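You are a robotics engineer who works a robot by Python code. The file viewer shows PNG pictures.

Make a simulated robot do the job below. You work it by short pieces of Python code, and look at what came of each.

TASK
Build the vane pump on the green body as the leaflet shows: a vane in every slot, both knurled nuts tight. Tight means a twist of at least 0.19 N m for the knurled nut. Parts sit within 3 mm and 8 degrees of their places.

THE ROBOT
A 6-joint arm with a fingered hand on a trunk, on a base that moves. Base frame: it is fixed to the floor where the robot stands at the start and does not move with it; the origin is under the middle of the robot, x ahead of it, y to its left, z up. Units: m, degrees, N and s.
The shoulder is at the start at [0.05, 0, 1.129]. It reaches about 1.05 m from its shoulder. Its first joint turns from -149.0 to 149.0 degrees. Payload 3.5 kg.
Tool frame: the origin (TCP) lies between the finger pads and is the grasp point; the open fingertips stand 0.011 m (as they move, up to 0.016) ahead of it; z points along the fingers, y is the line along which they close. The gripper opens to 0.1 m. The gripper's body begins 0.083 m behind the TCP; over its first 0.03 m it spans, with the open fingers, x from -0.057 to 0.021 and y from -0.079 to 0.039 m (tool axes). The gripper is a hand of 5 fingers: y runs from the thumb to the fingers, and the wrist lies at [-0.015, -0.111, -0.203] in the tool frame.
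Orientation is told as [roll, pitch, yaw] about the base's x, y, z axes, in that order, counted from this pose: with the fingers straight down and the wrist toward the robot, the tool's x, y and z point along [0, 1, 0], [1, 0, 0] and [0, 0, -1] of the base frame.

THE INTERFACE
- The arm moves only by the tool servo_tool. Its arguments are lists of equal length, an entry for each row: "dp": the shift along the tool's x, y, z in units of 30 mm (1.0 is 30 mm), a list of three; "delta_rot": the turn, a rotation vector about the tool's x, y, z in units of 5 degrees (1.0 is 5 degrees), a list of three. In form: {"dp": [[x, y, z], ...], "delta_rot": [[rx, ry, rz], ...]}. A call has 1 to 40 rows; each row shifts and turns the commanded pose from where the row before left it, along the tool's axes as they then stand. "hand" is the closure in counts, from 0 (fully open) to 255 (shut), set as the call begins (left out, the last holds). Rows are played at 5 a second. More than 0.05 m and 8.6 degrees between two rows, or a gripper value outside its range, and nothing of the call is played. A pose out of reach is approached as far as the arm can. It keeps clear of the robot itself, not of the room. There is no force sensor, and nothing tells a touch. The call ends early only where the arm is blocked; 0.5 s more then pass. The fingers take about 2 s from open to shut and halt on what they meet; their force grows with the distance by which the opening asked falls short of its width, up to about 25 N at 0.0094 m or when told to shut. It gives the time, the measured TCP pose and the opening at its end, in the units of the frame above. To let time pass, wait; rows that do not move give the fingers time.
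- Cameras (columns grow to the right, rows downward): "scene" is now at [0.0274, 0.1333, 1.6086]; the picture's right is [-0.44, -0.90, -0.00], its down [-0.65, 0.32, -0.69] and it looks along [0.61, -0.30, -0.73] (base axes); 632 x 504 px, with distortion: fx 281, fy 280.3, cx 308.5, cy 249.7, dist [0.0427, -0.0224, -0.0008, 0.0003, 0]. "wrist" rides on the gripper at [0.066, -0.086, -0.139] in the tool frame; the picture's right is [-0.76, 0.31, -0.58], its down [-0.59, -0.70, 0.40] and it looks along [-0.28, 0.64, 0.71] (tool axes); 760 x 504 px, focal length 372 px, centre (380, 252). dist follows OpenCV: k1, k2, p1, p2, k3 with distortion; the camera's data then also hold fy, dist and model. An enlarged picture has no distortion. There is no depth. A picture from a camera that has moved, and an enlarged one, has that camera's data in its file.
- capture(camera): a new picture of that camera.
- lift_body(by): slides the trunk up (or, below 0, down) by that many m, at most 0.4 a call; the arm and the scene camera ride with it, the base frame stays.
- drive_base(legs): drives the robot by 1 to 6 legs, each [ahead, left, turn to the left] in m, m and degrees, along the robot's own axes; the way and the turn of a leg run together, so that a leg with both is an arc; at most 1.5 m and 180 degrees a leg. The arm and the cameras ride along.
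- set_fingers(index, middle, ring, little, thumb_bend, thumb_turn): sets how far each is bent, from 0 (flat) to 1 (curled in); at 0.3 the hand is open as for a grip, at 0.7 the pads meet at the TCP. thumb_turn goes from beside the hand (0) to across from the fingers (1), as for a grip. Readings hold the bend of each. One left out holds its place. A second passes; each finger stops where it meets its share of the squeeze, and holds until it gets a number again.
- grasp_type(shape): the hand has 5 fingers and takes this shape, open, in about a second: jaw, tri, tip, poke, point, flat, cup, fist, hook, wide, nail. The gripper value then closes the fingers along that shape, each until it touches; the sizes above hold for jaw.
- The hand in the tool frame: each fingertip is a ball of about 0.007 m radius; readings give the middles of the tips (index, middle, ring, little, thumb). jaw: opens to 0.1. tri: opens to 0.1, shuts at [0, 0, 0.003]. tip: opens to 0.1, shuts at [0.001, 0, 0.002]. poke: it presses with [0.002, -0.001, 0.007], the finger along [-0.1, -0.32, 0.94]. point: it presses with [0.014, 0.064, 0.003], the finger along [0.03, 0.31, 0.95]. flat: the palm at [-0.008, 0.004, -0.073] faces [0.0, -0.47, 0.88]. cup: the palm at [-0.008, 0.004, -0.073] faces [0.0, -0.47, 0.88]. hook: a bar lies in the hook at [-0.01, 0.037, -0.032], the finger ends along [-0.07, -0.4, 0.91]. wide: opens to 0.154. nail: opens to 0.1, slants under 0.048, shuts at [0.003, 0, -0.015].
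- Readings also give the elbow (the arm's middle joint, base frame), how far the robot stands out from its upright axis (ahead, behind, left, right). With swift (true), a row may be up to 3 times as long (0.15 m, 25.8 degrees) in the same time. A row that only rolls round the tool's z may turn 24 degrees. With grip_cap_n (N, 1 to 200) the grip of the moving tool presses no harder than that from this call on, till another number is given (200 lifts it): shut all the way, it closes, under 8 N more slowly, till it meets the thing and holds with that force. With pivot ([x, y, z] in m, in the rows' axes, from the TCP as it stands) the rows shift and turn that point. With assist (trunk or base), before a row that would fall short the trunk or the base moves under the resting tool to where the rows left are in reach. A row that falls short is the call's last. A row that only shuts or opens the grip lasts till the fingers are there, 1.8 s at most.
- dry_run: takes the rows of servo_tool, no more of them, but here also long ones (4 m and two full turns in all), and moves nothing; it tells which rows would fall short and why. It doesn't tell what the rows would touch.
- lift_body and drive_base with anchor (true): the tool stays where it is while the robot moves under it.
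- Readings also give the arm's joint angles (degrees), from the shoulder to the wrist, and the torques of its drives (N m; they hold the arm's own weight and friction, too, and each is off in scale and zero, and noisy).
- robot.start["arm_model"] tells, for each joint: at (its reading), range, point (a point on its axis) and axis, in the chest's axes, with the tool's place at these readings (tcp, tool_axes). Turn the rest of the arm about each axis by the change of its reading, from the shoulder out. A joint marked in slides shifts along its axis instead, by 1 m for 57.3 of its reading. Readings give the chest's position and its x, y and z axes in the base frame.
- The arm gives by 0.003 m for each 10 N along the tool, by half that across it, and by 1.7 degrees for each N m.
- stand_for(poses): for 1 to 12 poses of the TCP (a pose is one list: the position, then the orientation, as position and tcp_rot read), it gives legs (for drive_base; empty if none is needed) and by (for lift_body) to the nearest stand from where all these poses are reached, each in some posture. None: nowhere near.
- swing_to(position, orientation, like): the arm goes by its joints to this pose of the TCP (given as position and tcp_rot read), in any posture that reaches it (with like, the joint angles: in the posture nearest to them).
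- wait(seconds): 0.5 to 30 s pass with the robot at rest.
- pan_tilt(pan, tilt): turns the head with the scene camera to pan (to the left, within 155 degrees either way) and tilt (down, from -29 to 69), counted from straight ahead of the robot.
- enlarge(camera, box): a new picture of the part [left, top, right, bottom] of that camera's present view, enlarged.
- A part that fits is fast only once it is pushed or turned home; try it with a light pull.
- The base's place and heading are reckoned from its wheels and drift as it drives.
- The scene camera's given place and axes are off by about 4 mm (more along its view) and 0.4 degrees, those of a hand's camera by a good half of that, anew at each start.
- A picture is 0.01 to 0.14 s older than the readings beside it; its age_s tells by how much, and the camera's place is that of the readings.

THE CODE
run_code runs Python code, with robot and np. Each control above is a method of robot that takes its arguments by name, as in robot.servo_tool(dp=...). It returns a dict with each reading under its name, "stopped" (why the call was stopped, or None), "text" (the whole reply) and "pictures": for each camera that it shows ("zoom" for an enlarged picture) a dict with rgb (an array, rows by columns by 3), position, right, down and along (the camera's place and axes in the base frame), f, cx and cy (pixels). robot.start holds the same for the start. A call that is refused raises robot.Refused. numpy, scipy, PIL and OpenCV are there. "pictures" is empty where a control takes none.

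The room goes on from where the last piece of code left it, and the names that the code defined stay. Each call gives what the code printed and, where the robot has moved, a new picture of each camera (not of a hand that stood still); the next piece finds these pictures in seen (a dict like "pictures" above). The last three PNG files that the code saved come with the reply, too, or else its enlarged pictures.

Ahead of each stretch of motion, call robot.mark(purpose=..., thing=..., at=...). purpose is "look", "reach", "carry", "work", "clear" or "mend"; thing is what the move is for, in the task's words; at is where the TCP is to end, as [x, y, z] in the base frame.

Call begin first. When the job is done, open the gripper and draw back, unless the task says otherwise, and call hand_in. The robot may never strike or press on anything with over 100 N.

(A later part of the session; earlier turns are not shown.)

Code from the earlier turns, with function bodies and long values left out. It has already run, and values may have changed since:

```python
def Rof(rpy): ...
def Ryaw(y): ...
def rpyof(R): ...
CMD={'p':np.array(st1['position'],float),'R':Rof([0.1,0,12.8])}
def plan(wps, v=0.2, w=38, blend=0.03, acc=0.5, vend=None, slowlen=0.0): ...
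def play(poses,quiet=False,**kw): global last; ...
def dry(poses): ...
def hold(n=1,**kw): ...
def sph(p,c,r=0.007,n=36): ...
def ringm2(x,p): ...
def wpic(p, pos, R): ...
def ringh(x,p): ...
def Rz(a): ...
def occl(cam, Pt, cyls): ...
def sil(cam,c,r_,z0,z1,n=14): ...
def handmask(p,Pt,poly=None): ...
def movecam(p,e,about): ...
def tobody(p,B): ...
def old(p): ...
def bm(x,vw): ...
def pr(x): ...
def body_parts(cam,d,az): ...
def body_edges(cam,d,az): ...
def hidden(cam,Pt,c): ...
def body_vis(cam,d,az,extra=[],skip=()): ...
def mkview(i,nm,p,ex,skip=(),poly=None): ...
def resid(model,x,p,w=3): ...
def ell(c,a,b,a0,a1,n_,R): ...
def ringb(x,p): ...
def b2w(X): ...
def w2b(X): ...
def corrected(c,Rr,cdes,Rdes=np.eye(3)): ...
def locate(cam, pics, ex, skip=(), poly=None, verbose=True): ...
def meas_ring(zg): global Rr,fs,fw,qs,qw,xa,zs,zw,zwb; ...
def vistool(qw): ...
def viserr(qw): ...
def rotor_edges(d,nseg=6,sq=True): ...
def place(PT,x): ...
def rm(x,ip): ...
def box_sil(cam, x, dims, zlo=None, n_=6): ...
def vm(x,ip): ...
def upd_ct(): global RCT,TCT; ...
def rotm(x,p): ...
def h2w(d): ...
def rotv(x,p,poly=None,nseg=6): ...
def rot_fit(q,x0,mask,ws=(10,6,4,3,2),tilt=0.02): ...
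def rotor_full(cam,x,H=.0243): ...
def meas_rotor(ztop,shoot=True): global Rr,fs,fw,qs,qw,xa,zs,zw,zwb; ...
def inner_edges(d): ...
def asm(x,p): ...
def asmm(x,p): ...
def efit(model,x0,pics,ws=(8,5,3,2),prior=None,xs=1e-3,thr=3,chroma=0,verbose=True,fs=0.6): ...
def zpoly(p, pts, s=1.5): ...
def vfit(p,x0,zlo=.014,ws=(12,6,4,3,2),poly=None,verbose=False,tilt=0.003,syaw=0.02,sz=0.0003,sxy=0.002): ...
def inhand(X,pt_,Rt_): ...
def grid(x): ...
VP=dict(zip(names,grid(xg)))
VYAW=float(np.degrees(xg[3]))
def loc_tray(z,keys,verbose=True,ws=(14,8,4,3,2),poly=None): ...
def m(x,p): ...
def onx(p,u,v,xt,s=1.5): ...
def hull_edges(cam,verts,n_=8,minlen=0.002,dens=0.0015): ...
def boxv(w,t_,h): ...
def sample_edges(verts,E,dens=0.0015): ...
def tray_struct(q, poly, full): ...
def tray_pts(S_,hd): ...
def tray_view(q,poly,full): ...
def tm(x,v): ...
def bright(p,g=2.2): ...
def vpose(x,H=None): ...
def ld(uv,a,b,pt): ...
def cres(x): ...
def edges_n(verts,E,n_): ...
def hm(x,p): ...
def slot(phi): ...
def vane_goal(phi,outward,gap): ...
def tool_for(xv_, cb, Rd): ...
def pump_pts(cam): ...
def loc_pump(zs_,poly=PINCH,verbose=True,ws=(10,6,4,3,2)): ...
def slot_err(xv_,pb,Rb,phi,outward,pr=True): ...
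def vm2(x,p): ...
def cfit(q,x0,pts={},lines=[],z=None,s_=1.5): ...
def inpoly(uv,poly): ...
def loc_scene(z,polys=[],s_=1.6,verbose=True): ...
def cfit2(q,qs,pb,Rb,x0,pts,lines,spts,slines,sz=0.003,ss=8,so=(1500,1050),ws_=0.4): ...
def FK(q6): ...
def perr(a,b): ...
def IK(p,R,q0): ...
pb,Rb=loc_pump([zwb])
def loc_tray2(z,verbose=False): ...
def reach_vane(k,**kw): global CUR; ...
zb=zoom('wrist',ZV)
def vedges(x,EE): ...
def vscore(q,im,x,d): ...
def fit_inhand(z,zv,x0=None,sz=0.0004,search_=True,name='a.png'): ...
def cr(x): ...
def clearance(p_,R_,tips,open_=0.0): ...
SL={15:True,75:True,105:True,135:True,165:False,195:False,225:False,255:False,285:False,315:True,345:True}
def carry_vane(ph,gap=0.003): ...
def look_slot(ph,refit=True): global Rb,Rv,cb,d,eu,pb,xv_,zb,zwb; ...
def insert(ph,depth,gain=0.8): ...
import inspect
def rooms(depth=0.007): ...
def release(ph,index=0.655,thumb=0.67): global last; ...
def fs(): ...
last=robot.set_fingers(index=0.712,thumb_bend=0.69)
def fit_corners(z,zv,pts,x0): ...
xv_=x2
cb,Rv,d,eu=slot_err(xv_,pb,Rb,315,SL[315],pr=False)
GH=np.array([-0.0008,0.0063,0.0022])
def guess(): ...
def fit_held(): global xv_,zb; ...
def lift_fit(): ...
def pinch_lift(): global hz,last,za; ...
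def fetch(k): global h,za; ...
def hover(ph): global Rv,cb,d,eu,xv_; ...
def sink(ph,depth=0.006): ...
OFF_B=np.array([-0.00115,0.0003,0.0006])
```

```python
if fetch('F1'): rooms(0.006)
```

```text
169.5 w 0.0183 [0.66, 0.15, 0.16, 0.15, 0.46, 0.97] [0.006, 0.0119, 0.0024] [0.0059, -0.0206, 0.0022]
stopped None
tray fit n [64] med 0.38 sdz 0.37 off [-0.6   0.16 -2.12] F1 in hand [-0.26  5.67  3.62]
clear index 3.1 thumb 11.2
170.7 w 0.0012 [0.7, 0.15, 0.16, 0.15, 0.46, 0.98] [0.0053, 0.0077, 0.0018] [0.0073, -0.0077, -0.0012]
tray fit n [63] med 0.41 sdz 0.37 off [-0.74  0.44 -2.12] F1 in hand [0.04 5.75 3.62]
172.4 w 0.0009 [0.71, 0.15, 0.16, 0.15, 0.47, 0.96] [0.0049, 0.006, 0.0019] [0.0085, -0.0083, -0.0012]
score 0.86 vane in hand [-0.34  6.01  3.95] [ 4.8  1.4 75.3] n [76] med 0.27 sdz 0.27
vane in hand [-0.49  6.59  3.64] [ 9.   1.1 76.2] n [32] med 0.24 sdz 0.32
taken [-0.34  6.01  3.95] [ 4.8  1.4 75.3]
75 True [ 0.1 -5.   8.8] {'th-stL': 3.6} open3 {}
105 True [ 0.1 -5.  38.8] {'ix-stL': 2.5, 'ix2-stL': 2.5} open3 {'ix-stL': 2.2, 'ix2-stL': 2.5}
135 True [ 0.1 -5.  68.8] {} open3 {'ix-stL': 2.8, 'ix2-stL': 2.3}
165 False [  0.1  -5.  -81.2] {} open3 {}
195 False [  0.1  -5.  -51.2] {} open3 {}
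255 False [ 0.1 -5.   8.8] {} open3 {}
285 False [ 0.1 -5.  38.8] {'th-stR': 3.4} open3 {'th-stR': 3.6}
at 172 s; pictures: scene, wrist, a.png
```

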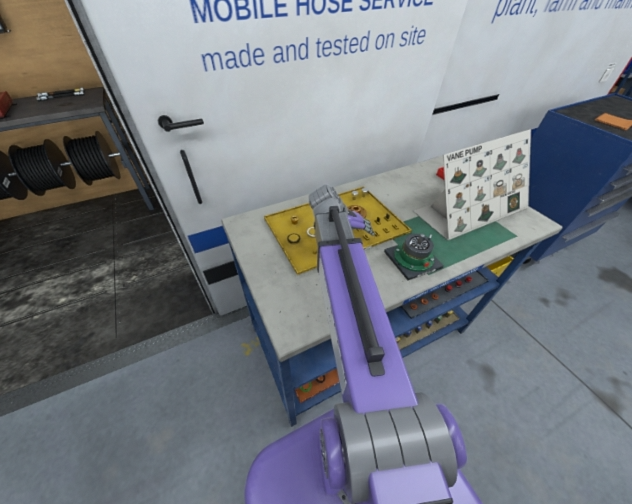

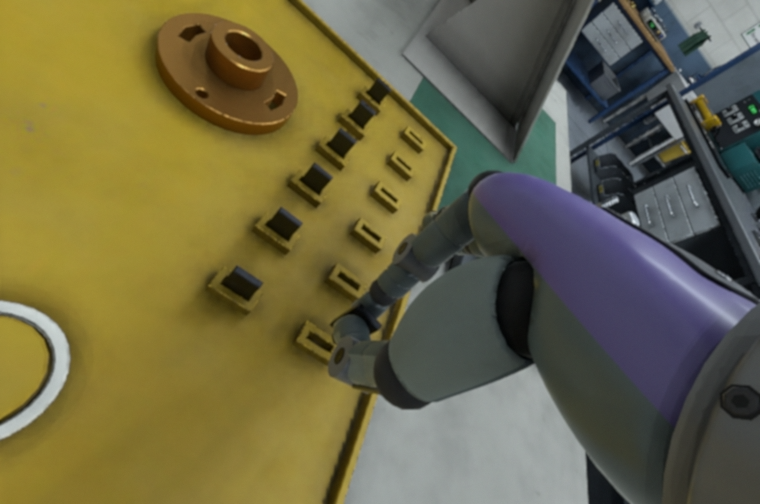

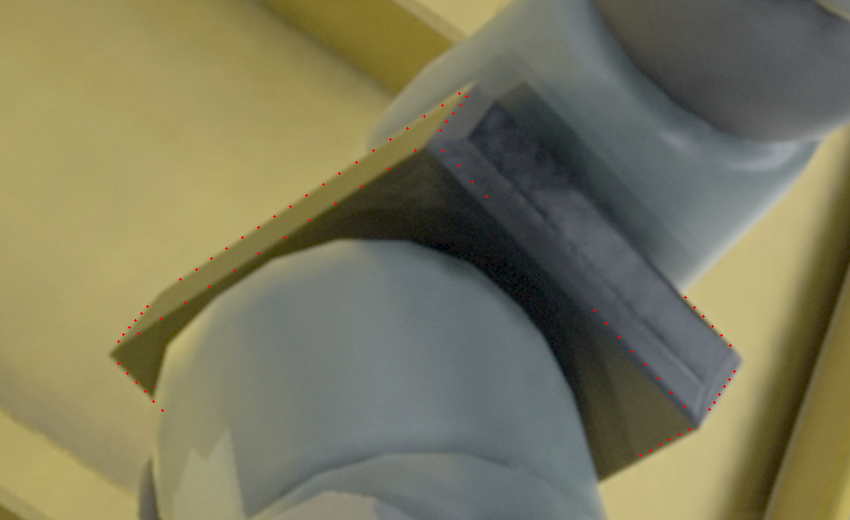

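```python
hover(135)
```

```text
would fall short: row 15, 16, 17, 18, 19 (row 15: the arm would meet the robot's body; short by 0.012 m and 7.0 degrees; the last pose is in reach with the trunk moved by 0.05 m; with assist the robot looks for a place from which the rows are in reach)
fingertips at the last pose, as now bent (base frame): [[0.639, -0.177, 0.981], [0.681, -0.113, 0.995], [0.697, -0.125, 1.0], [0.708, -0.145, 1.016], [0.63, -0.19, 0.983]]
Traceback (most recent call last):
  File "code141", line 1, in <module>
    hover(135)
    ~~~~~^^^^^
  File "code137", line 3, in hover
    carry_vane(ph); look_slot(ph); fs()
    ~~~~~~~~~~^^^^
  File "code93", line 23, in carry_vane
    if not t_.startswith('every row'): print(t_); raise SystemExit
                                                  ^^^^^^^^^^^^^^^^
SystemExit
at 172 s; pictures: scene, wrist
```

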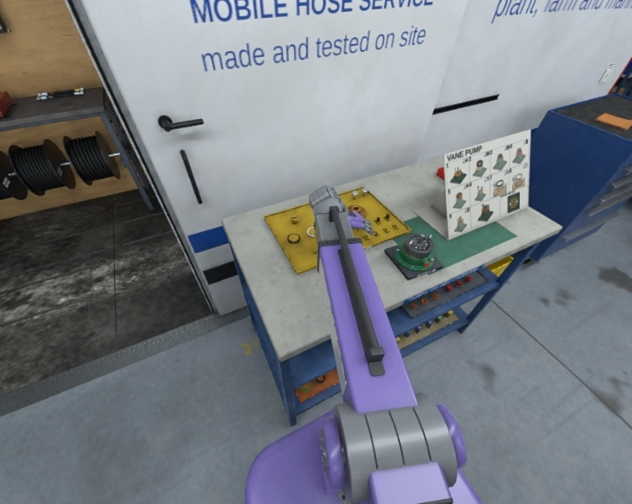

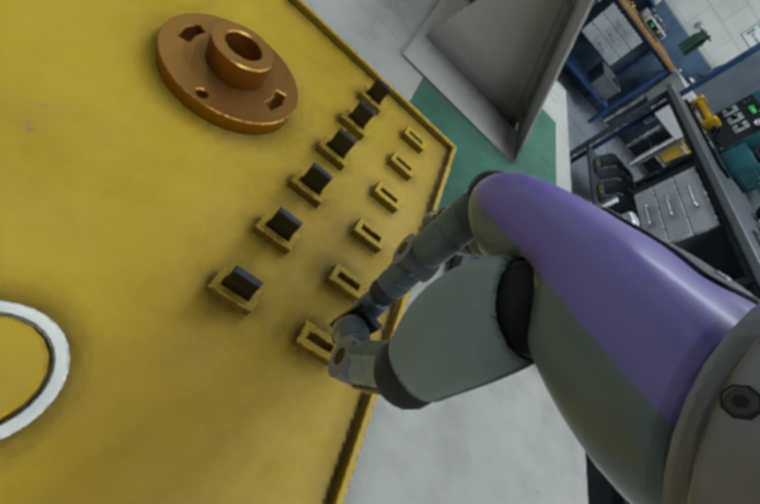

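```python
def carry_path(p_,R_,hi=1.027):
    p0=CMD['p'].copy(); y1=rpyof(R_)[2]; y1+=360*round((-40-y1)/360); dv=(p0-p_)*[1,1,0]; dv/=np.linalg.norm(dv)
    return plan([(np.r_[(p0-dv*0.01)[:2],1.0],CMD['yaw']+(y1-CMD['yaw'])*0.12),(np.r_[(p_+dv*0.06)[:2],hi],CMD['yaw']+(y1-CMD['yaw'])*0.8),(np.r_[p_[:2],hi],R_),(p_,R_)],v=0.18,w=42,acc=0.35,blend=[0.04,0.03,0.012],vend=0.015,slowlen=0.004)
p_,R_=tool_for(xv_,*vane_goal(135,True,0.003))
for yaw in (45,50,55,60,64,69):
    for rp in ((0,-5),(0,0),(0,5),(6,0),(-6,0)):
        t_=dry(carry_path(p_,Rof([rp[0],rp[1],yaw])))
        print(yaw,rp,t_.split('\n')[0][:150])
for dep in (0.003,0.005):
    p2,R2=tool_for(xv_,*vane_goal(135,False,-dep)); print(dep,rpyof(R2),clearance(p2,R2,last['fingertips']),clearance(p2,R2,last['fingertips'],0.003))
```

```text
45 (0, -5) would fall short: row 15, 16, 17 (row 15: the arm would meet the robot's body; short by 0.01 m and 4.0 degrees; the last pose is in reach with the tru
45 (0, 0) would fall short: row 15, 16, 17 (row 15: the arm would meet the robot's body; short by 0.011 m and 4.0 degrees; the last pose is in reach with the tr
45 (0, 5) would fall short: row 15, 16, 17 (row 15: the arm would meet the robot's body; short by 0.012 m and 5.0 degrees; the last pose is in reach with the tr
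45 (6, 0) would fall short: row 15, 16, 17 (row 15: the arm would meet the robot's body; short by 0.014 m and 6.0 degrees; no clear posture reaches the last pos
45 (-6, 0) would fall short: row 15, 16, 17 (row 15: the arm would meet the robot's body; short by 0.006 m and 3.0 degrees; another posture of the arm reaches th
50 (0, -5) would fall short: row 15, 16, 17 (row 15: the arm would meet the robot's body; short by 0.017 m and 7.0 degrees; the last pose is in reach with the tr
50 (0, 0) would fall short: row 15, 16, 17 (row 15: the arm would meet the robot's body; short by 0.017 m and 7.0 degrees; the last pose is in reach with the tr
50 (0, 5) would fall short: row 15, 16, 17 (row 15: the arm would meet the robot's body; short by 0.018 m and 8.0 degrees; the last pose is in reach with the tr
50 (6, 0) would fall short: row 15, 16, 17 (row 15: the arm would meet the robot's body; short by 0.019 m and 8.0 degrees; no clear posture reaches the last pos
50 (-6, 0) would fall short: row 15, 16, 17 (row 15: the arm would meet the robot's body; short by 0.015 m and 7.0 degrees; another posture of the arm reaches th
55 (0, -5) would fall short: row 15, 16, 17, 18 (row 15: the arm would meet the robot's body; short by 0.009 m and 4.0 degrees; the last pose is in reach with th
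55 (0, 0) would fall short: row 15, 16, 17, 18 (row 15: the arm would meet the robot's body; short by 0.009 m and 4.0 degrees; the last pose is in reach with th
55 (0, 5) would fall short: row 15, 16, 17, 18 (row 15: the arm would meet the robot's body; short by 0.01 m and 5.0 degrees; the last pose is in reach with the
55 (6, 0) would fall short: row 15, 16, 17, 18 (row 15: the arm would meet the robot's body; short by 0.011 m and 5.0 degrees; no clear posture reaches the last
55 (-6, 0) would fall short: row 15, 16, 17, 18 (row 15: the arm would meet the robot's body; short by 0.008 m and 4.0 degrees; another posture of the arm reache
60 (0, -5) would fall short: row 15, 16, 17, 18 (row 15: the arm would meet the robot's body; short by 0.015 m and 7.0 degrees; the last pose is in reach with th
60 (0, 0) would fall short: row 15, 16, 17, 18 (row 15: the arm would meet the robot's body; short by 0.015 m and 7.0 degrees; the last pose is in reach with th
60 (0, 5) would fall short: row 15, 16, 17, 18 (row 15: the arm would meet the robot's body; short by 0.015 m and 8.0 degrees; the last pose is in reach with th
60 (6, 0) would fall short: row 15, 16, 17, 18 (row 15: the arm would meet the robot's body; short by 0.016 m and 8.0 degrees; no clear posture reaches the last
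60 (-6, 0) would fall short: row 15, 16, 17, 18 (row 15: the arm would meet the robot's body; short by 0.014 m and 7.0 degrees; another posture of the arm reache
64 (0, -5) would fall short: row 15, 16, 17, 18, 19 (row 15: the arm would meet the robot's body; short by 0.007 m and 4.0 degrees; the last pose is in reach wit
64 (0, 0) would fall short: row 15, 16, 17, 18, 19 (row 15: the arm would meet the robot's body; short by 0.007 m and 4.0 degrees; the last pose is in reach wit
64 (0, 5) would fall short: row 15, 16, 17, 18, 19 (row 15: the arm would meet the robot's body; short by 0.008 m and 4.0 degrees; the last pose is in reach wit
64 (6, 0) would fall short: row 15, 16, 17, 18, 19 (row 15: the arm would meet the robot's body; short by 0.008 m and 4.0 degrees; no clear posture reaches the 
64 (-6, 0) would fall short: row 15, 16, 17, 18, 19 (row 15: the arm would meet the robot's body; short by 0.007 m and 4.0 degrees; another posture of the arm re
69 (0, -5) would fall short: row 15, 16, 17, 18, 19 (row 15: the arm would meet the robot's body; short by 0.012 m and 7.0 degrees; the last pose is in reach wit
69 (0, 0) would fall short: row 15, 16, 17, 18, 19 (row 15: the arm would meet the robot's body; short by 0.012 m and 7.0 degrees; the last pose is in reach wit
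69 (0, 5) would fall short: row 15, 16, 17, 18, 19 (row 15: the arm would meet the robot's body; short by 0.013 m and 7.0 degrees; the last pose is in reach wit
69 (6, 0) would fall short: row 15, 16, 17, 18, 19 (row 15: the arm would meet the robot's body; short by 0.013 m and 7.0 degrees; no clear posture reaches the 
69 (-6, 0) would fall short: row 15, 16, 17, 18, 19 (row 15: the arm would meet the robot's body; short by 0.012 m and 7.0 degrees; another posture of the arm re
0.003 [   0.1173   -5.0145 -111.1894] {'th-stL': -6.2, 'hubA-stL': -6.0, 'th2-stL': -6.2} {'th-stL': -7.8, 'hubA-stL': -6.2, 'th2-stL': -6.4}
0.005 [   0.1173   -5.0145 -111.1894] {'th-stL': -7.8, 'hubA-stL': -8.0, 'th2-stL': -8.2} {'th-stL': -7.8, 'hubA-stL': -8.2, 'th2-stL': -8.4}
at 172 s; pictures: scene, wrist
```

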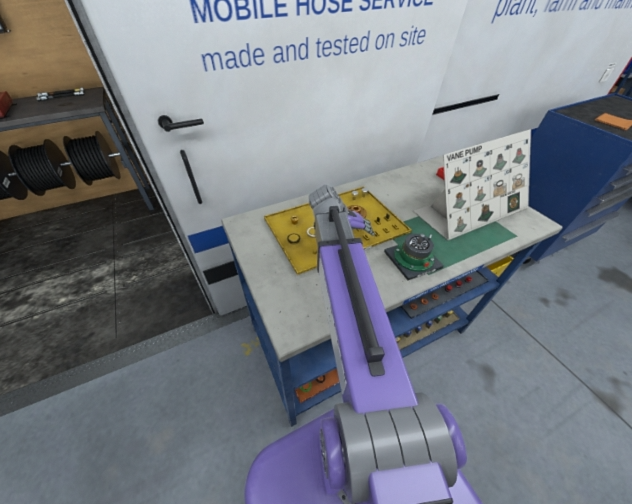

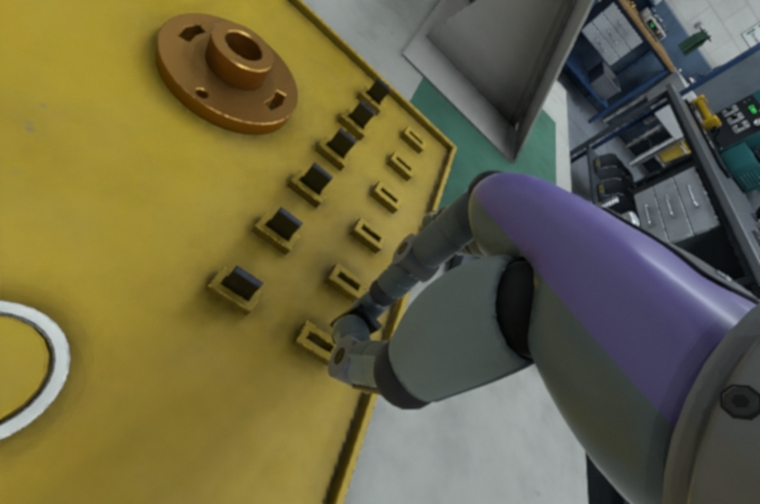

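```python
def maxyaw(p,rp=(0,-5),y0=-20,y1=110):
    ps=[(np.r_[CMD['p'][:2],1.02],CMD['R']),(np.r_[p[:2],1.03],Rof([rp[0],rp[1],y0])),(p,Rof([rp[0],rp[1],y0]))]
    ys=np.arange(y0+4,y1,4); ps+=[(p,Rof([rp[0],rp[1],y])) for y in ys]
    t_=dry(ps).split('\n')[0]
    if t_.startswith('every'): return 'all'
    import re
    rows=[int(v) for v in re.findall(r'\d+',t_.split('(')[0])]
    return [int(ys[k-4]) if k>=4 else 'pre' for k in rows],t_[t_.index('('):][:260]
for z_ in (0.975,0.985,1.005,1.027):
    print(z_,maxyaw(np.r_[p_[:2],z_]))
print(robot.stand_for(poses=[list(p_)+list(rpyof(R_)),list(p_[:2])+[1.02]+list(rpyof(R_))])['text'][:400])
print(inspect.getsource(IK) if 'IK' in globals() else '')
```

```text
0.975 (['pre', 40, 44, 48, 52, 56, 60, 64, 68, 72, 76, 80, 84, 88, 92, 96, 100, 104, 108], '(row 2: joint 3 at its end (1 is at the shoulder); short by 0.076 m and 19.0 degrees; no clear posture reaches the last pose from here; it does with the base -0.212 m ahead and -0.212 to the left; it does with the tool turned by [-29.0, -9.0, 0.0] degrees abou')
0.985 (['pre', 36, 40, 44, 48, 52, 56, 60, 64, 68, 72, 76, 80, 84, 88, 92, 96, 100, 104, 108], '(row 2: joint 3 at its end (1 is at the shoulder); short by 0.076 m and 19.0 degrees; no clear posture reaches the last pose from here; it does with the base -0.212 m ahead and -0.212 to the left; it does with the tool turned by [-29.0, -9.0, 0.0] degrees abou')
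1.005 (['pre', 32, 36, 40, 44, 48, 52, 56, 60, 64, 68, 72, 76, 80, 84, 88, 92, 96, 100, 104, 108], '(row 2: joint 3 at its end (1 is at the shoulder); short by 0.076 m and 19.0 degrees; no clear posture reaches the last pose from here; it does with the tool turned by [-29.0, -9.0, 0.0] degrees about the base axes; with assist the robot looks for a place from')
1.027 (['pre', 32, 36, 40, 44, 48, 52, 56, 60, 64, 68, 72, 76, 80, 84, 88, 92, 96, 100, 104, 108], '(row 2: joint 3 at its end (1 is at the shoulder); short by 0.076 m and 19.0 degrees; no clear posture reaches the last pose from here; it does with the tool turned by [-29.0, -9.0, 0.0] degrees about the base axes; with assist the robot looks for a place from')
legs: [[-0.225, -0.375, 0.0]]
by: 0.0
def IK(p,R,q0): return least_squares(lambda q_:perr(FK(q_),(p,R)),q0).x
at 172 s; pictures: scene, wrist
```

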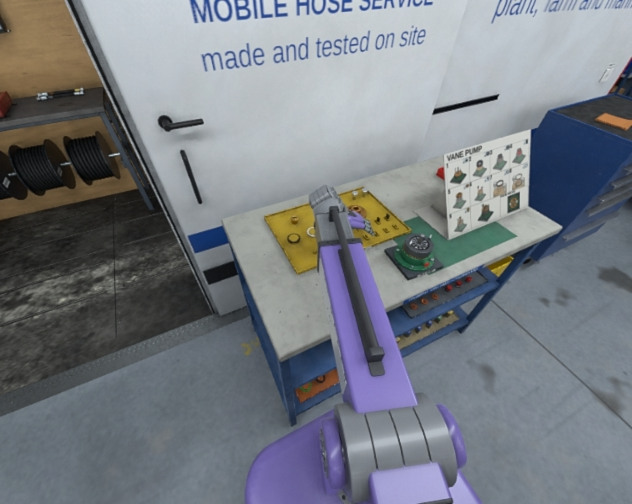

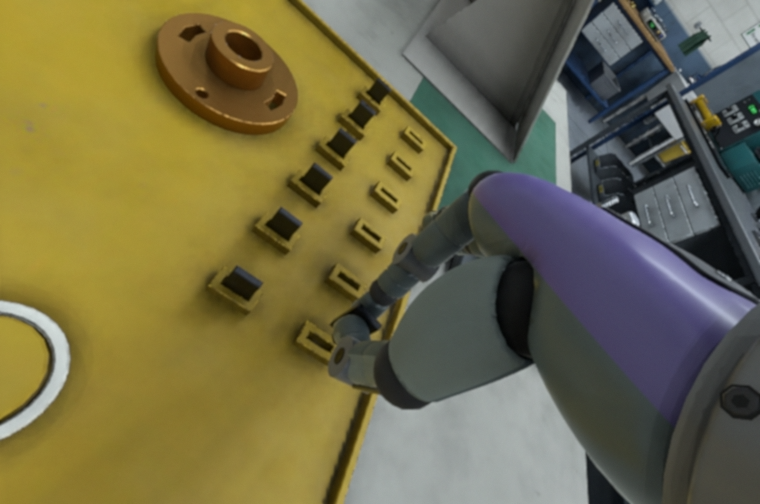

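```python
def test_lift(dz,ph,outw,hi=1.012):
    p_,R_=tool_for(xv_,*vane_goal(ph,outw,0.003)); ps=carry_path(p_,R_,hi)
    ps=[(p-[0,0,dz*min(1,(i+1)/4)],R) for i,(p,R) in enumerate(ps)]
    return dry(ps).split('\n')[0][:230]
for dz in (0.04,0.06,0.08):
    for hi in (1.027,1.008): print(dz,hi,test_lift(dz,135,True,hi))
for ph,o in ((105,False),(285,True),(105,True),(285,False)):
    p2,R2=tool_for(xv_,*vane_goal(ph,o,-0.006)); print(ph,o,np.round(rpyof(R2),1),clearance(p2,R2,last['fingertips']),clearance(p2,R2,last['fingertips'],0.005),test_lift(0,ph,o,1.027)[:60],'|',test_lift(0.08,ph,o,1.027)[:60])
```

```text
0.04 1.027 would fall short: row 15, 16, 17, 18, 19 (row 15: the arm would meet the robot's body; short by 0.004 m and 2.0 degrees; another posture of the arm reaches the last pose; with assist the robot looks for a place from which the rows
0.04 1.008 would fall short: row 16, 17, 18, 19 (row 16: the arm would meet the robot's body; short by 0.008 m and 4.0 degrees; another posture of the arm reaches the last pose; with assist the robot looks for a place from which the rows are
0.06 1.027 would fall short: row 16, 17, 18, 19 (row 16: the arm would meet the robot's body; short by 0.013 m and 7.0 degrees; another posture of the arm reaches the last pose; with assist the robot looks for a place from which the rows are
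0.06 1.008 would fall short: row 17, 18, 19 (row 17: the arm would meet the robot's body; short by 0.009 m and 4.0 degrees; another posture of the arm reaches the last pose; with assist the robot looks for a place from which the rows are in 
0.08 1.027 would fall short: row 17, 18 (row 17: the arm would meet the robot's body; short by 0.014 m and 7.0 degrees; another posture of the arm reaches the last pose; with assist the robot looks for a place from which the rows are in reac
0.08 1.008 every row is in reach
105 False [   0.1   -5.  -141.2] {'th-stL': 3.0} {'th-stL': 3.2} every row is in reach | every row is in reach
285 True [   0.1   -5.  -141.2] {'ix-stR': 2.8, 'ix2-stR': 2.8} {'ix-stR': 2.6, 'ix2-stR': 3.4} every row is in reach | every row is in reach
105 True [ 0.1 -5.  38.8] {'ix-stL': 2.5, 'ix2-stL': 2.5} {'ix-stL': 2.2, 'ix2-stL': 2.9} would fall short: row 15, 16 (row 15: the arm would meet the | every row is in reach
285 False [ 0.1 -5.  38.8] {'th-stR': 3.4} {'th-stR': 3.7} would fall short: row 15, 16 (row 15: the arm would meet the | every row is in reach
at 172 s; pictures: scene, wrist
```

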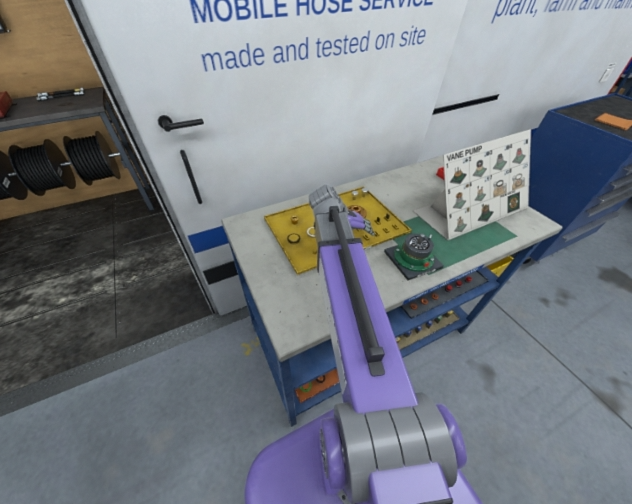

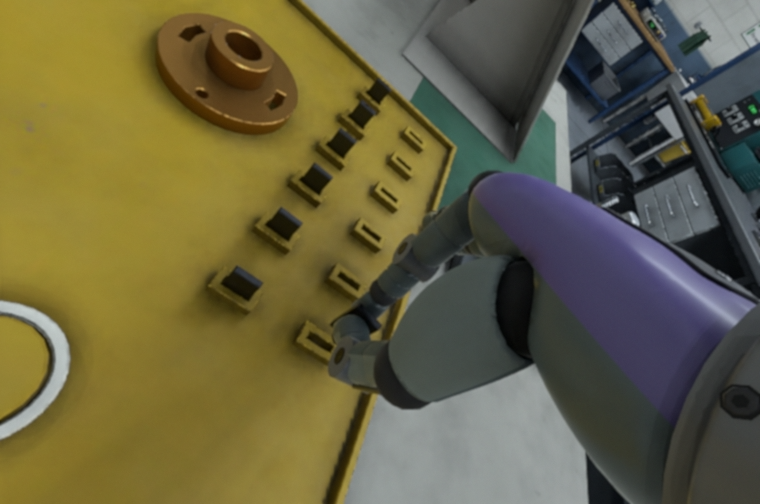

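```python
cz0=last['chest position'][2]; pos0=np.array(last['position'])
robot.mark(purpose='carry',thing='vane into a rotor slot',at=list(CMD['p']+[0,0,0.08]))
last=robot.lift_body(by=0.08); print(last['text'][:900])
print(last['chest position'][2]-cz0,np.array(last['position'])-pos0)
CMD['p']=CMD['p']+[0,0,0.08]
print(np.array(last['position'])-CMD['p'])
```

```text
time_s: 173.9
position: [0.7593, 0.0053, 1.0138]
tcp_rot: [0.2, -0.1, -77.2]
grip_width: 0.0009
shape: fingers
bend: [0.71, 0.15, 0.16, 0.15, 0.47, 0.96]
fingertips: [[0.0049, 0.006, 0.0019], [-0.0107, 0.0828, -0.0045], [-0.0302, 0.0769, -0.0102], [-0.0477, 0.0635, -0.028], [0.0085, -0.0083, -0.0012]]
joint angles: [18.7, 90.8, 0.0, 4.8, -35.4, -79.5, 74.5]
joint torques: [-0.14, 22.12, 0.4, -0.06, -0.64, 0.3, -0.02]
elbow: [0.6198, 0.1181, 1.2159]
trunk travel left (down, up): [-0.704, 0.006]
robot x, y, heading: [0.1115, 0.1573, 12.8]
stands out: [0.684, 0.341, 0.31, 0.382]
chest position: [0.1108, 0.1595, 1.2104]
chest axes: [[0.9753, 0.2208, -0.0007], [-0.2208, 0.9753, -0.0002], [0.0006, 0.0003, 1.0]]
head pan, tilt: [-26.4, 46.7]
0.08079999999999998 [ 0.0005 -0.0007  0.0771]
[ 0.0003 -0.0016 -0.0028]
at 174 s; pictures: scene, wrist
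```

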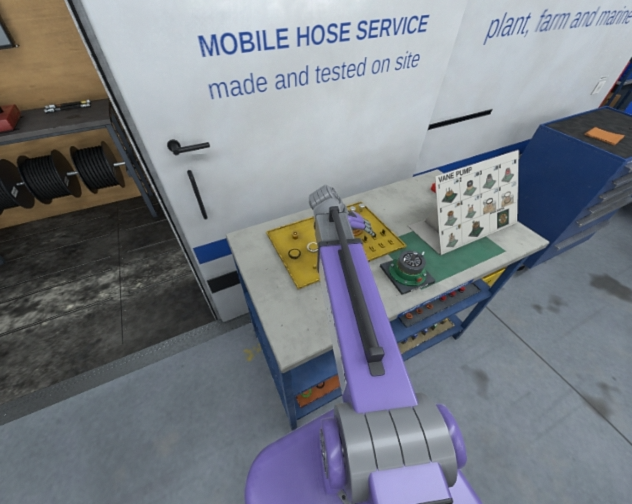

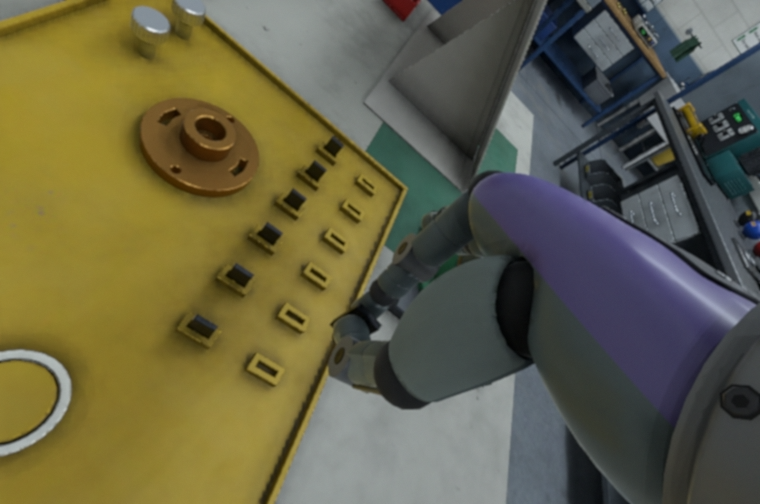

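```python
CMD['p']=CMD['p']+[0,0,-0.001]
p_,R_=tool_for(xv_,*vane_goal(135,True,0.006)); p_=p_-OFF_B
via=b2w(np.array([-0.025,0.075,0])); via[2]=1.014
ps=plan([(via,42),(np.r_[p_[:2],1.007],R_),(p_,R_)],v=0.18,w=42,acc=0.35,blend=[0.05,0.01],vend=0.015,slowlen=0.004)
t_=dry(ps); print(t_[:300])
for p,R in ps[-9:]:
    f=w2b(p+R@Ryaw(0).T@(xv_[:3]+[0,0,-0.025])); print((f*1e3).round(1),round(rpyof(R)[2]),clearance(p,R,last['fingertips']))
if t_.startswith('every'):
    robot.mark(purpose='carry',thing='vane into a rotor slot',at=list(p_-[0,0,0.012]))
    play(ps); look_slot(135); fs()
    xv_=fit_inhand(zb,xv_[2],x0=xv_,search_=False,name='a.png'); cb,Rv,d,eu=slot_err(xv_,pb,Rb,135,True)
```

```text
would fall short: row 6, 7, 8, 9, 10, 11, 12, 13, 14, 15 (row 6: joint 3 at its end (1 is at the shoulder); short by 0.005 m and 3.0 degrees; another posture of the arm reaches the last pose; with assist the robot looks for a place from which the rows are in reach)
fingertips at the last pose, as no
[-5.9 91.6 59. ] 28 {}
[-14.2  81.6  58.5] 36 {}
[-20.1  69.9  57.7] 44 {}
[-22.1  55.5  56.4] 52 {}
[-18.6  37.5  54.4] 60 {}
[-14.9  21.8  51.8] 67 {}
[-13.8  17.   38.7] 69 {}
[-13.8  17.   33.9] 69 {}
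[-13.8  17.   31.2] 69 {}
at 174 s; pictures: scene, wrist
```

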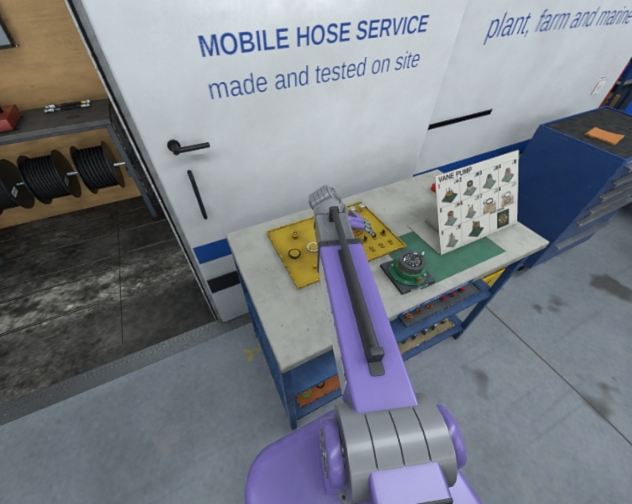

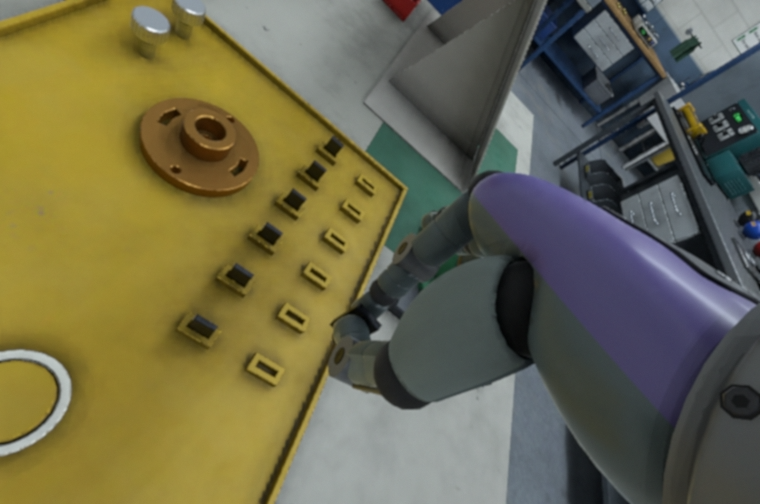

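```python
def wdist(p,R): return np.linalg.norm(p+R@np.array([-0.015,-0.111,-0.203])-np.array([0.159,0.1675,last['chest position'][2]]))
print([round(wdist(p,R),3) for p,R in ps])
v1=np.array([0.735,-0.10,1.016]); via=b2w(np.array([-0.018,0.05,0])); via[2]=1.012
ps=plan([(v1,-25),(via,50),(np.r_[p_[:2],1.006],R_),(p_,R_)],v=0.18,w=42,acc=0.35,blend=[0.05,0.03,0.01],vend=0.015,slowlen=0.004)
print([round(wdist(p,R),3) for p,R in ps])
t_=dry(ps); print(t_[:300])
for p,R in ps[-10:]:
    f=w2b(p+R@Ryaw(0).T@(xv_[:3]+[0,0,-0.025])); print((f*1e3).round(1),round(rpyof(R)[2]),clearance(p,R,last['fingertips']))
```

```text
[np.float64(0.555), np.float64(0.54), np.float64(0.521), np.float64(0.503), np.float64(0.489), np.float64(0.478), np.float64(0.471), np.float64(0.467), np.float64(0.468), np.float64(0.472), np.float64(0.479), np.float64(0.489), np.float64(0.501), np.float64(0.517), np.float64(0.535), np.float64(0.557), np.float64(0.584), np.float64(0.618), np.float64(0.648), np.float64(0.657), np.float64(0.657), np.float64(0.657)]
[np.float64(0.559), np.float64(0.549), np.float64(0.537), np.float64(0.527), np.float64(0.521), np.float64(0.517), np.float64(0.515), np.float64(0.514), np.float64(0.516), np.float64(0.52), np.float64(0.525), np.float64(0.531), np.float64(0.539), np.float64(0.549), np.float64(0.56), np.float64(0.574), np.float64(0.592), np.float64(0.619), np.float64(0.647), np.float64(0.657), np.float64(0.657), np.float64(0.657)]
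every row is in reach
fingertips at the last pose, as now bent (base frame): [[0.639, -0.178, 0.985], [0.681, -0.114, 0.999], [0.697, -0.126, 1.004], [0.709, -0.146, 1.02], [0.63, -0.191, 0.987]]
[27.3 68.7 58.8] 19 {}
[14.1 65.  58.3] 27 {}
[ 1.3 61.1 57.9] 36 {}
[-9.4 55.5 57.1] 44 {}
[-16.7  47.4  56. ] 52 {}
[-17.8  35.   54.1] 60 {}
[-14.9  21.8  51.1] 66 {}
[-13.8  17.   38.8] 69 {}
[-13.8  17.   33.9] 69 {}
[-13.8  17.   31.2] 69 {}
at 174 s; pictures: scene, wrist
```

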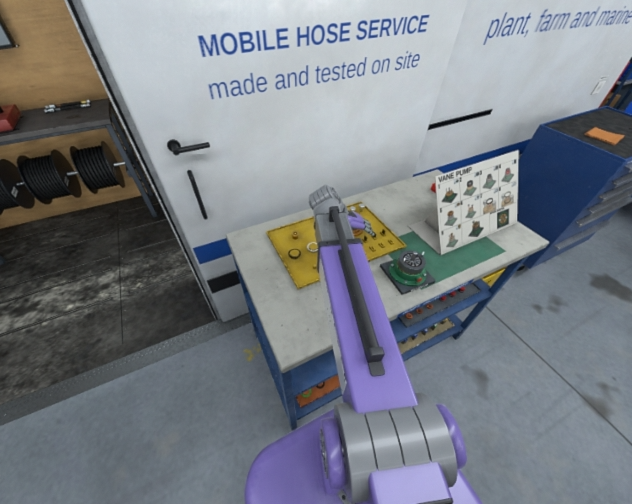

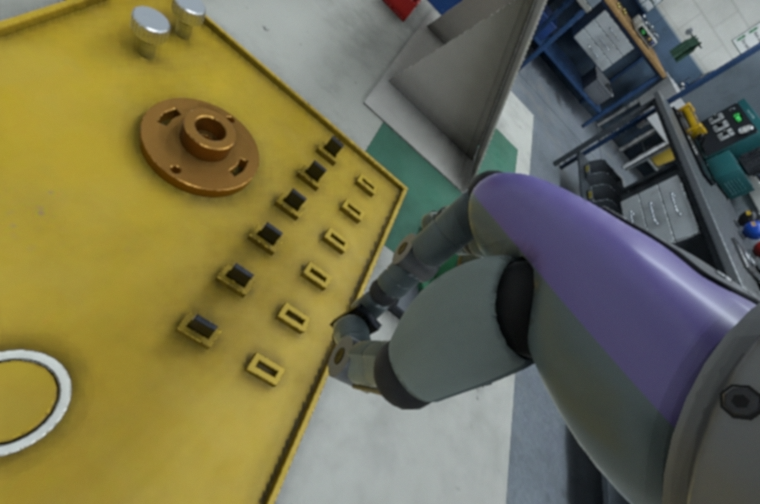

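```python
robot.mark(purpose='carry',thing='vane into a rotor slot',at=list(p_-[0,0,0.012]))
play(ps); look_slot(135); fs()
xv_=fit_inhand(zb,xv_[2],x0=xv_,search_=False,name='a.png'); cb,Rv,d,eu=slot_err(xv_,pb,Rb,135,True)
```

```text
t=178.7 rows=22 pos=[0.642, -0.1853, 0.9851] rot=[0.3, -4.9, 68.9] err_mm=[ 0.1 -0.7 -0.9] err_deg=[-0.04  0.21  0.11] w=0.0008 stop=None
   q=[59.5, 87.3, 0.0, 10.2, 38.4, -104.8, -111.1] tq=[0.17, 23.74, 0.46, -1.95, 0.83, -0.28, -0.03] chestz=1.2107
pump fit n [201] med 0.38 sd [0.1  0.05 0.15] off [-0.76  0.97  0.01]
slot 135: radial 0.09 tang -0.72 gap 5.42 mm; tilt_u 0.2 tilt_t -0.0 yaw -0.2
178.7 w 0.0008 [0.71, 0.15, 0.16, 0.15, 0.47, 0.96] [0.0049, 0.006, 0.0019] [0.0085, -0.0083, -0.0012]
vane in hand [-0.75  6.17  4.29] [ 5.1  0.8 75.8] n [68] med 0.35 sdz 0.27
slot 135: radial 0.36 tang -0.16 gap 5.72 mm; tilt_u 0.4 tilt_t -0.5 yaw 0.4
at 179 s; pictures: scene, wrist, b.png, a.png
```

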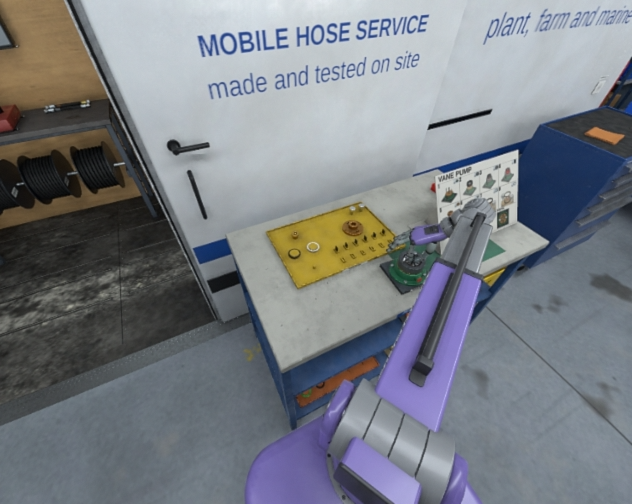

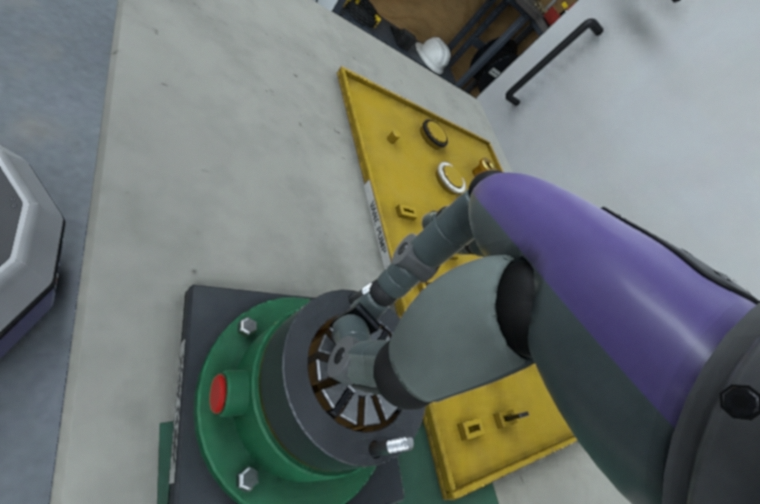

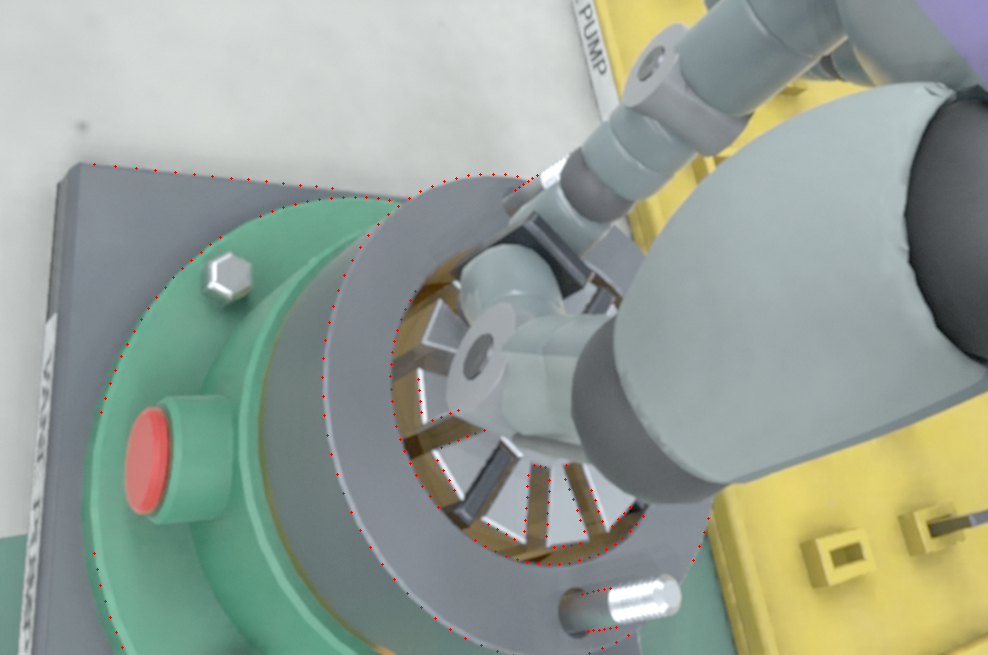

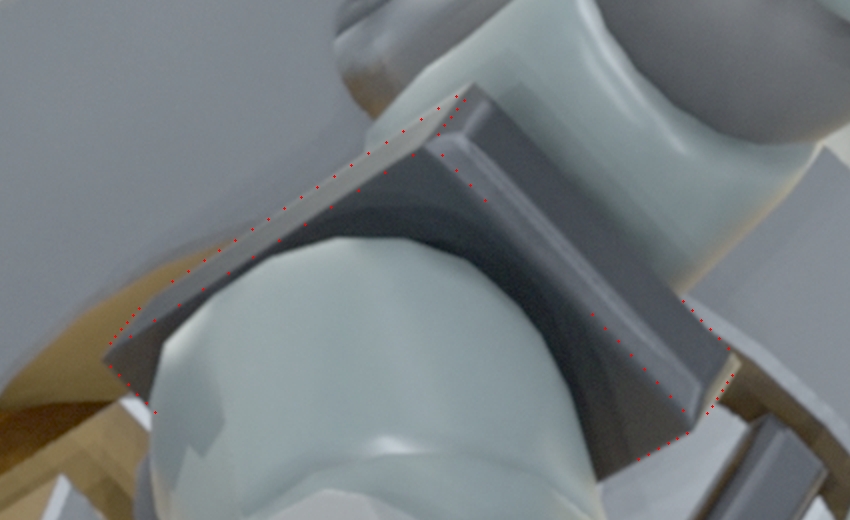

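```python
d[0],d[1]=0.00025,-0.0004
dd,x2=sink(135)
```

```text
t=180.1 rows=5 pos=[0.6411, -0.1864, 0.9738] rot=[0.3, -4.9, 68.8] err_mm=[-0.8 -1.6 -0.4] err_deg=[-0.04  0.21  0.01] w=0.0008 stop=None
   q=[59.5, 86.3, 0.0, 10.3, 38.3, -104.0, -111.8] tq=[0.21, 23.77, 0.25, -2.1, 0.81, -0.42, -0.07] chestz=1.2107
pump fit n [162] med 0.40 sd [0.1  0.06 0.15] off [-0.36  0.82  0.44]
slot 135: radial -0.25 tang -0.07 gap -5.59 mm; tilt_u 0.4 tilt_t -0.4 yaw 0.4
180.1 w 0.0008 [0.71, 0.15, 0.16, 0.15, 0.47, 0.96] [0.0049, 0.006, 0.0019] [0.0085, -0.0083, -0.0012]
vane in hand [-0.99  6.54  4.63] [ 4.5  2.  75.7] n [64] med 0.38 sdz 0.27
slot 135: radial -0.45 tang 0.05 gap -5.26 mm; tilt_u -0.2 tilt_t 0.8 yaw 0.1
at 180 s; pictures: scene, wrist, a.png, b.png
```

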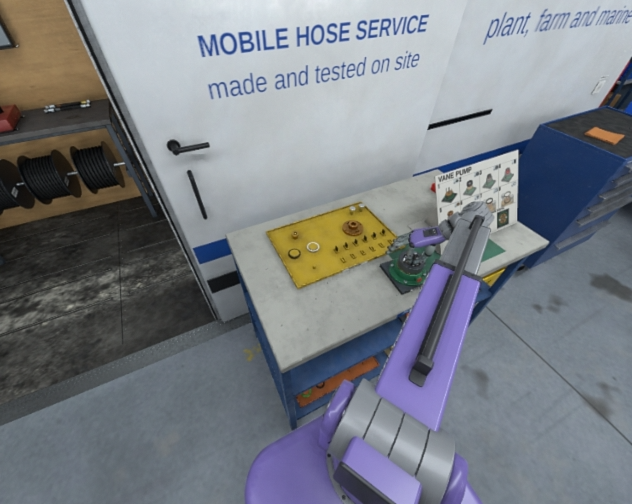

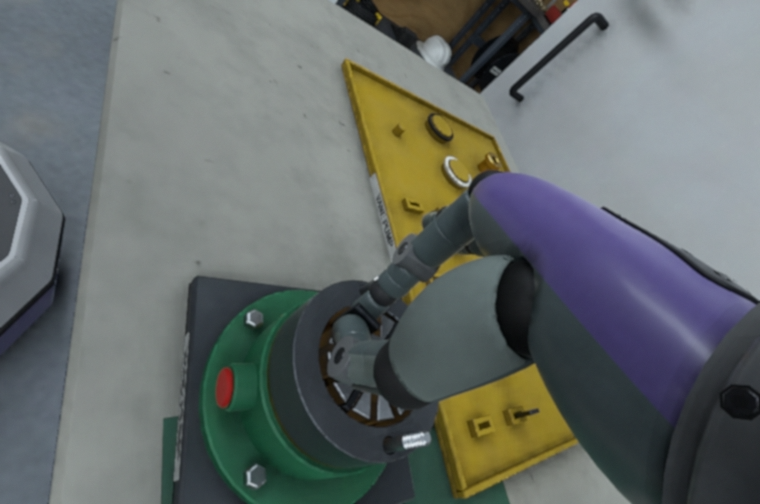

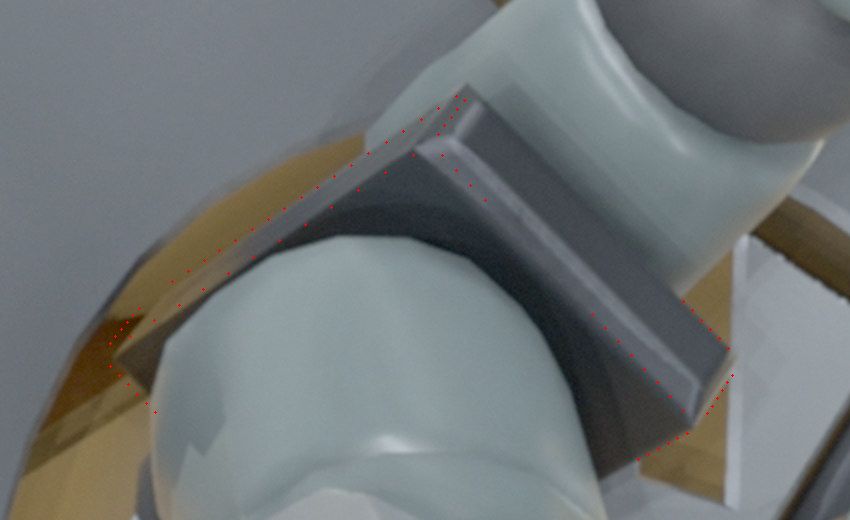

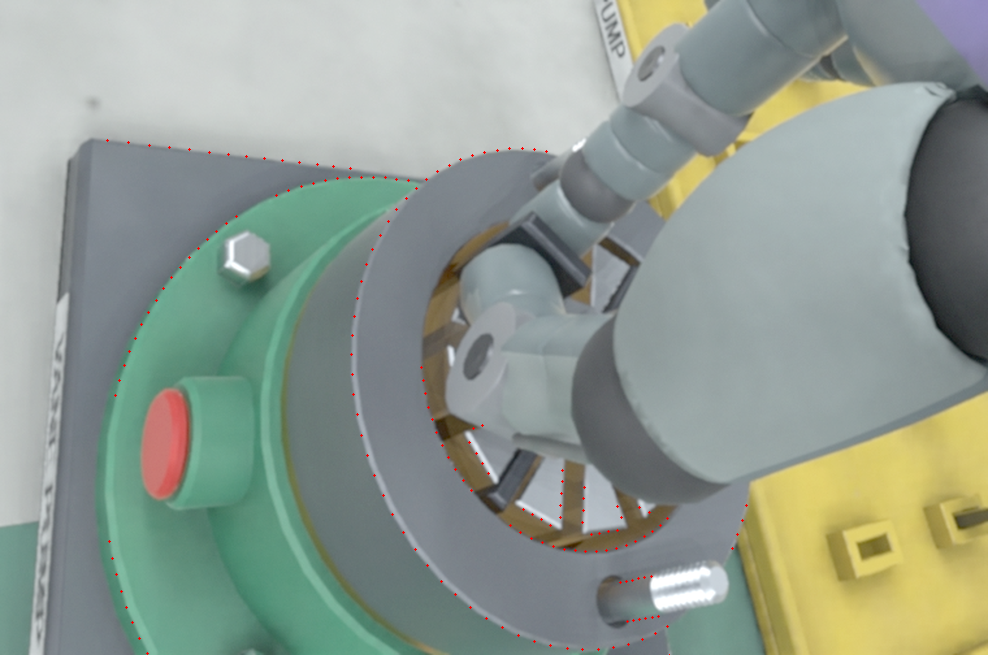

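```python
release(135,index=0.665,thumb=0.65); fs()
OFF_B=np.array([-0.0008,0.0006,0.0003]); OFF_T=np.array([-0.0006,0.0001,-0.0008])
def reach_path(k):
    yaw=VYAW-90; tgt=VP[k]-Rz(np.radians(yaw))@GH-OFF_T; p0=CMD['p'].copy(); y0=CMD['yaw']
    dirv=(tgt-p0)*[1,1,0]; dirv/=np.linalg.norm(dirv); zt=1.008 if y0>45 else 1.016
    w=[(np.r_[p0[:2],zt],CMD['R']),(np.r_[(p0+dirv*0.06)[:2],1.016],y0+(yaw-y0)*0.35),(tgt+[0,0,0.05],yaw),(tgt,yaw)]
    return plan(w,v=0.2,w=42,acc=0.4,blend=[0.008,0.03,0.025],vend=0.04,slowlen=0.012),tgt
ps,tgt=reach_path('B6'); print(np.round([wdist(p,R) for p,R in ps],3)); print(dry(ps)[:200])
for p,R in ps[:10]: print((w2b(p)*1e3).round(1),round(rpyof(R)[2]),clearance(p,R,last['fingertips']))
```

```text
0.0137 [0.0062, 0.0095, 0.0028] [0.0058, -0.0189, -0.0001]
181.2 w 0.0137 [0.68, 0.15, 0.16, 0.15, 0.46, 0.98] [0.0062, 0.0095, 0.0028] [0.0058, -0.0189, -0.0001]
[0.658 0.656 0.646 0.635 0.625 0.616 0.607 0.601 0.596 0.593 0.593 0.595 0.599 0.607 0.618 0.631 0.648 0.668 0.69  0.711 0.714 0.715 0.716]
every row is in reach
fingertips at the last pose, as now bent (base frame): [[0.866, -0.206, 0.904], [0.866, -0.28, 0.913], [0.846, -0.279, 0.919], [0.826, -0.271, 0.936], [0.86, -0.178, 0.906]]
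[-9.4 12.4 49.3] 69 {}
[-8.2 12.1 71.5] 68 {}
[ 0.7 10.2 75.6] 60 {}
[10.   8.2 76.8] 52 {}
[19.2  6.2 78.1] 44 {}
[28.7  4.1 79.1] 36 {}
[38.6  1.9 79.3] 28 {}
[49.2 -0.4 78.5] 20 {}
[60.4 -2.8 76.5] 11 {}
[72.6 -5.5 73. ] 3 {}
at 181 s; pictures: scene, wrist, a.png
```

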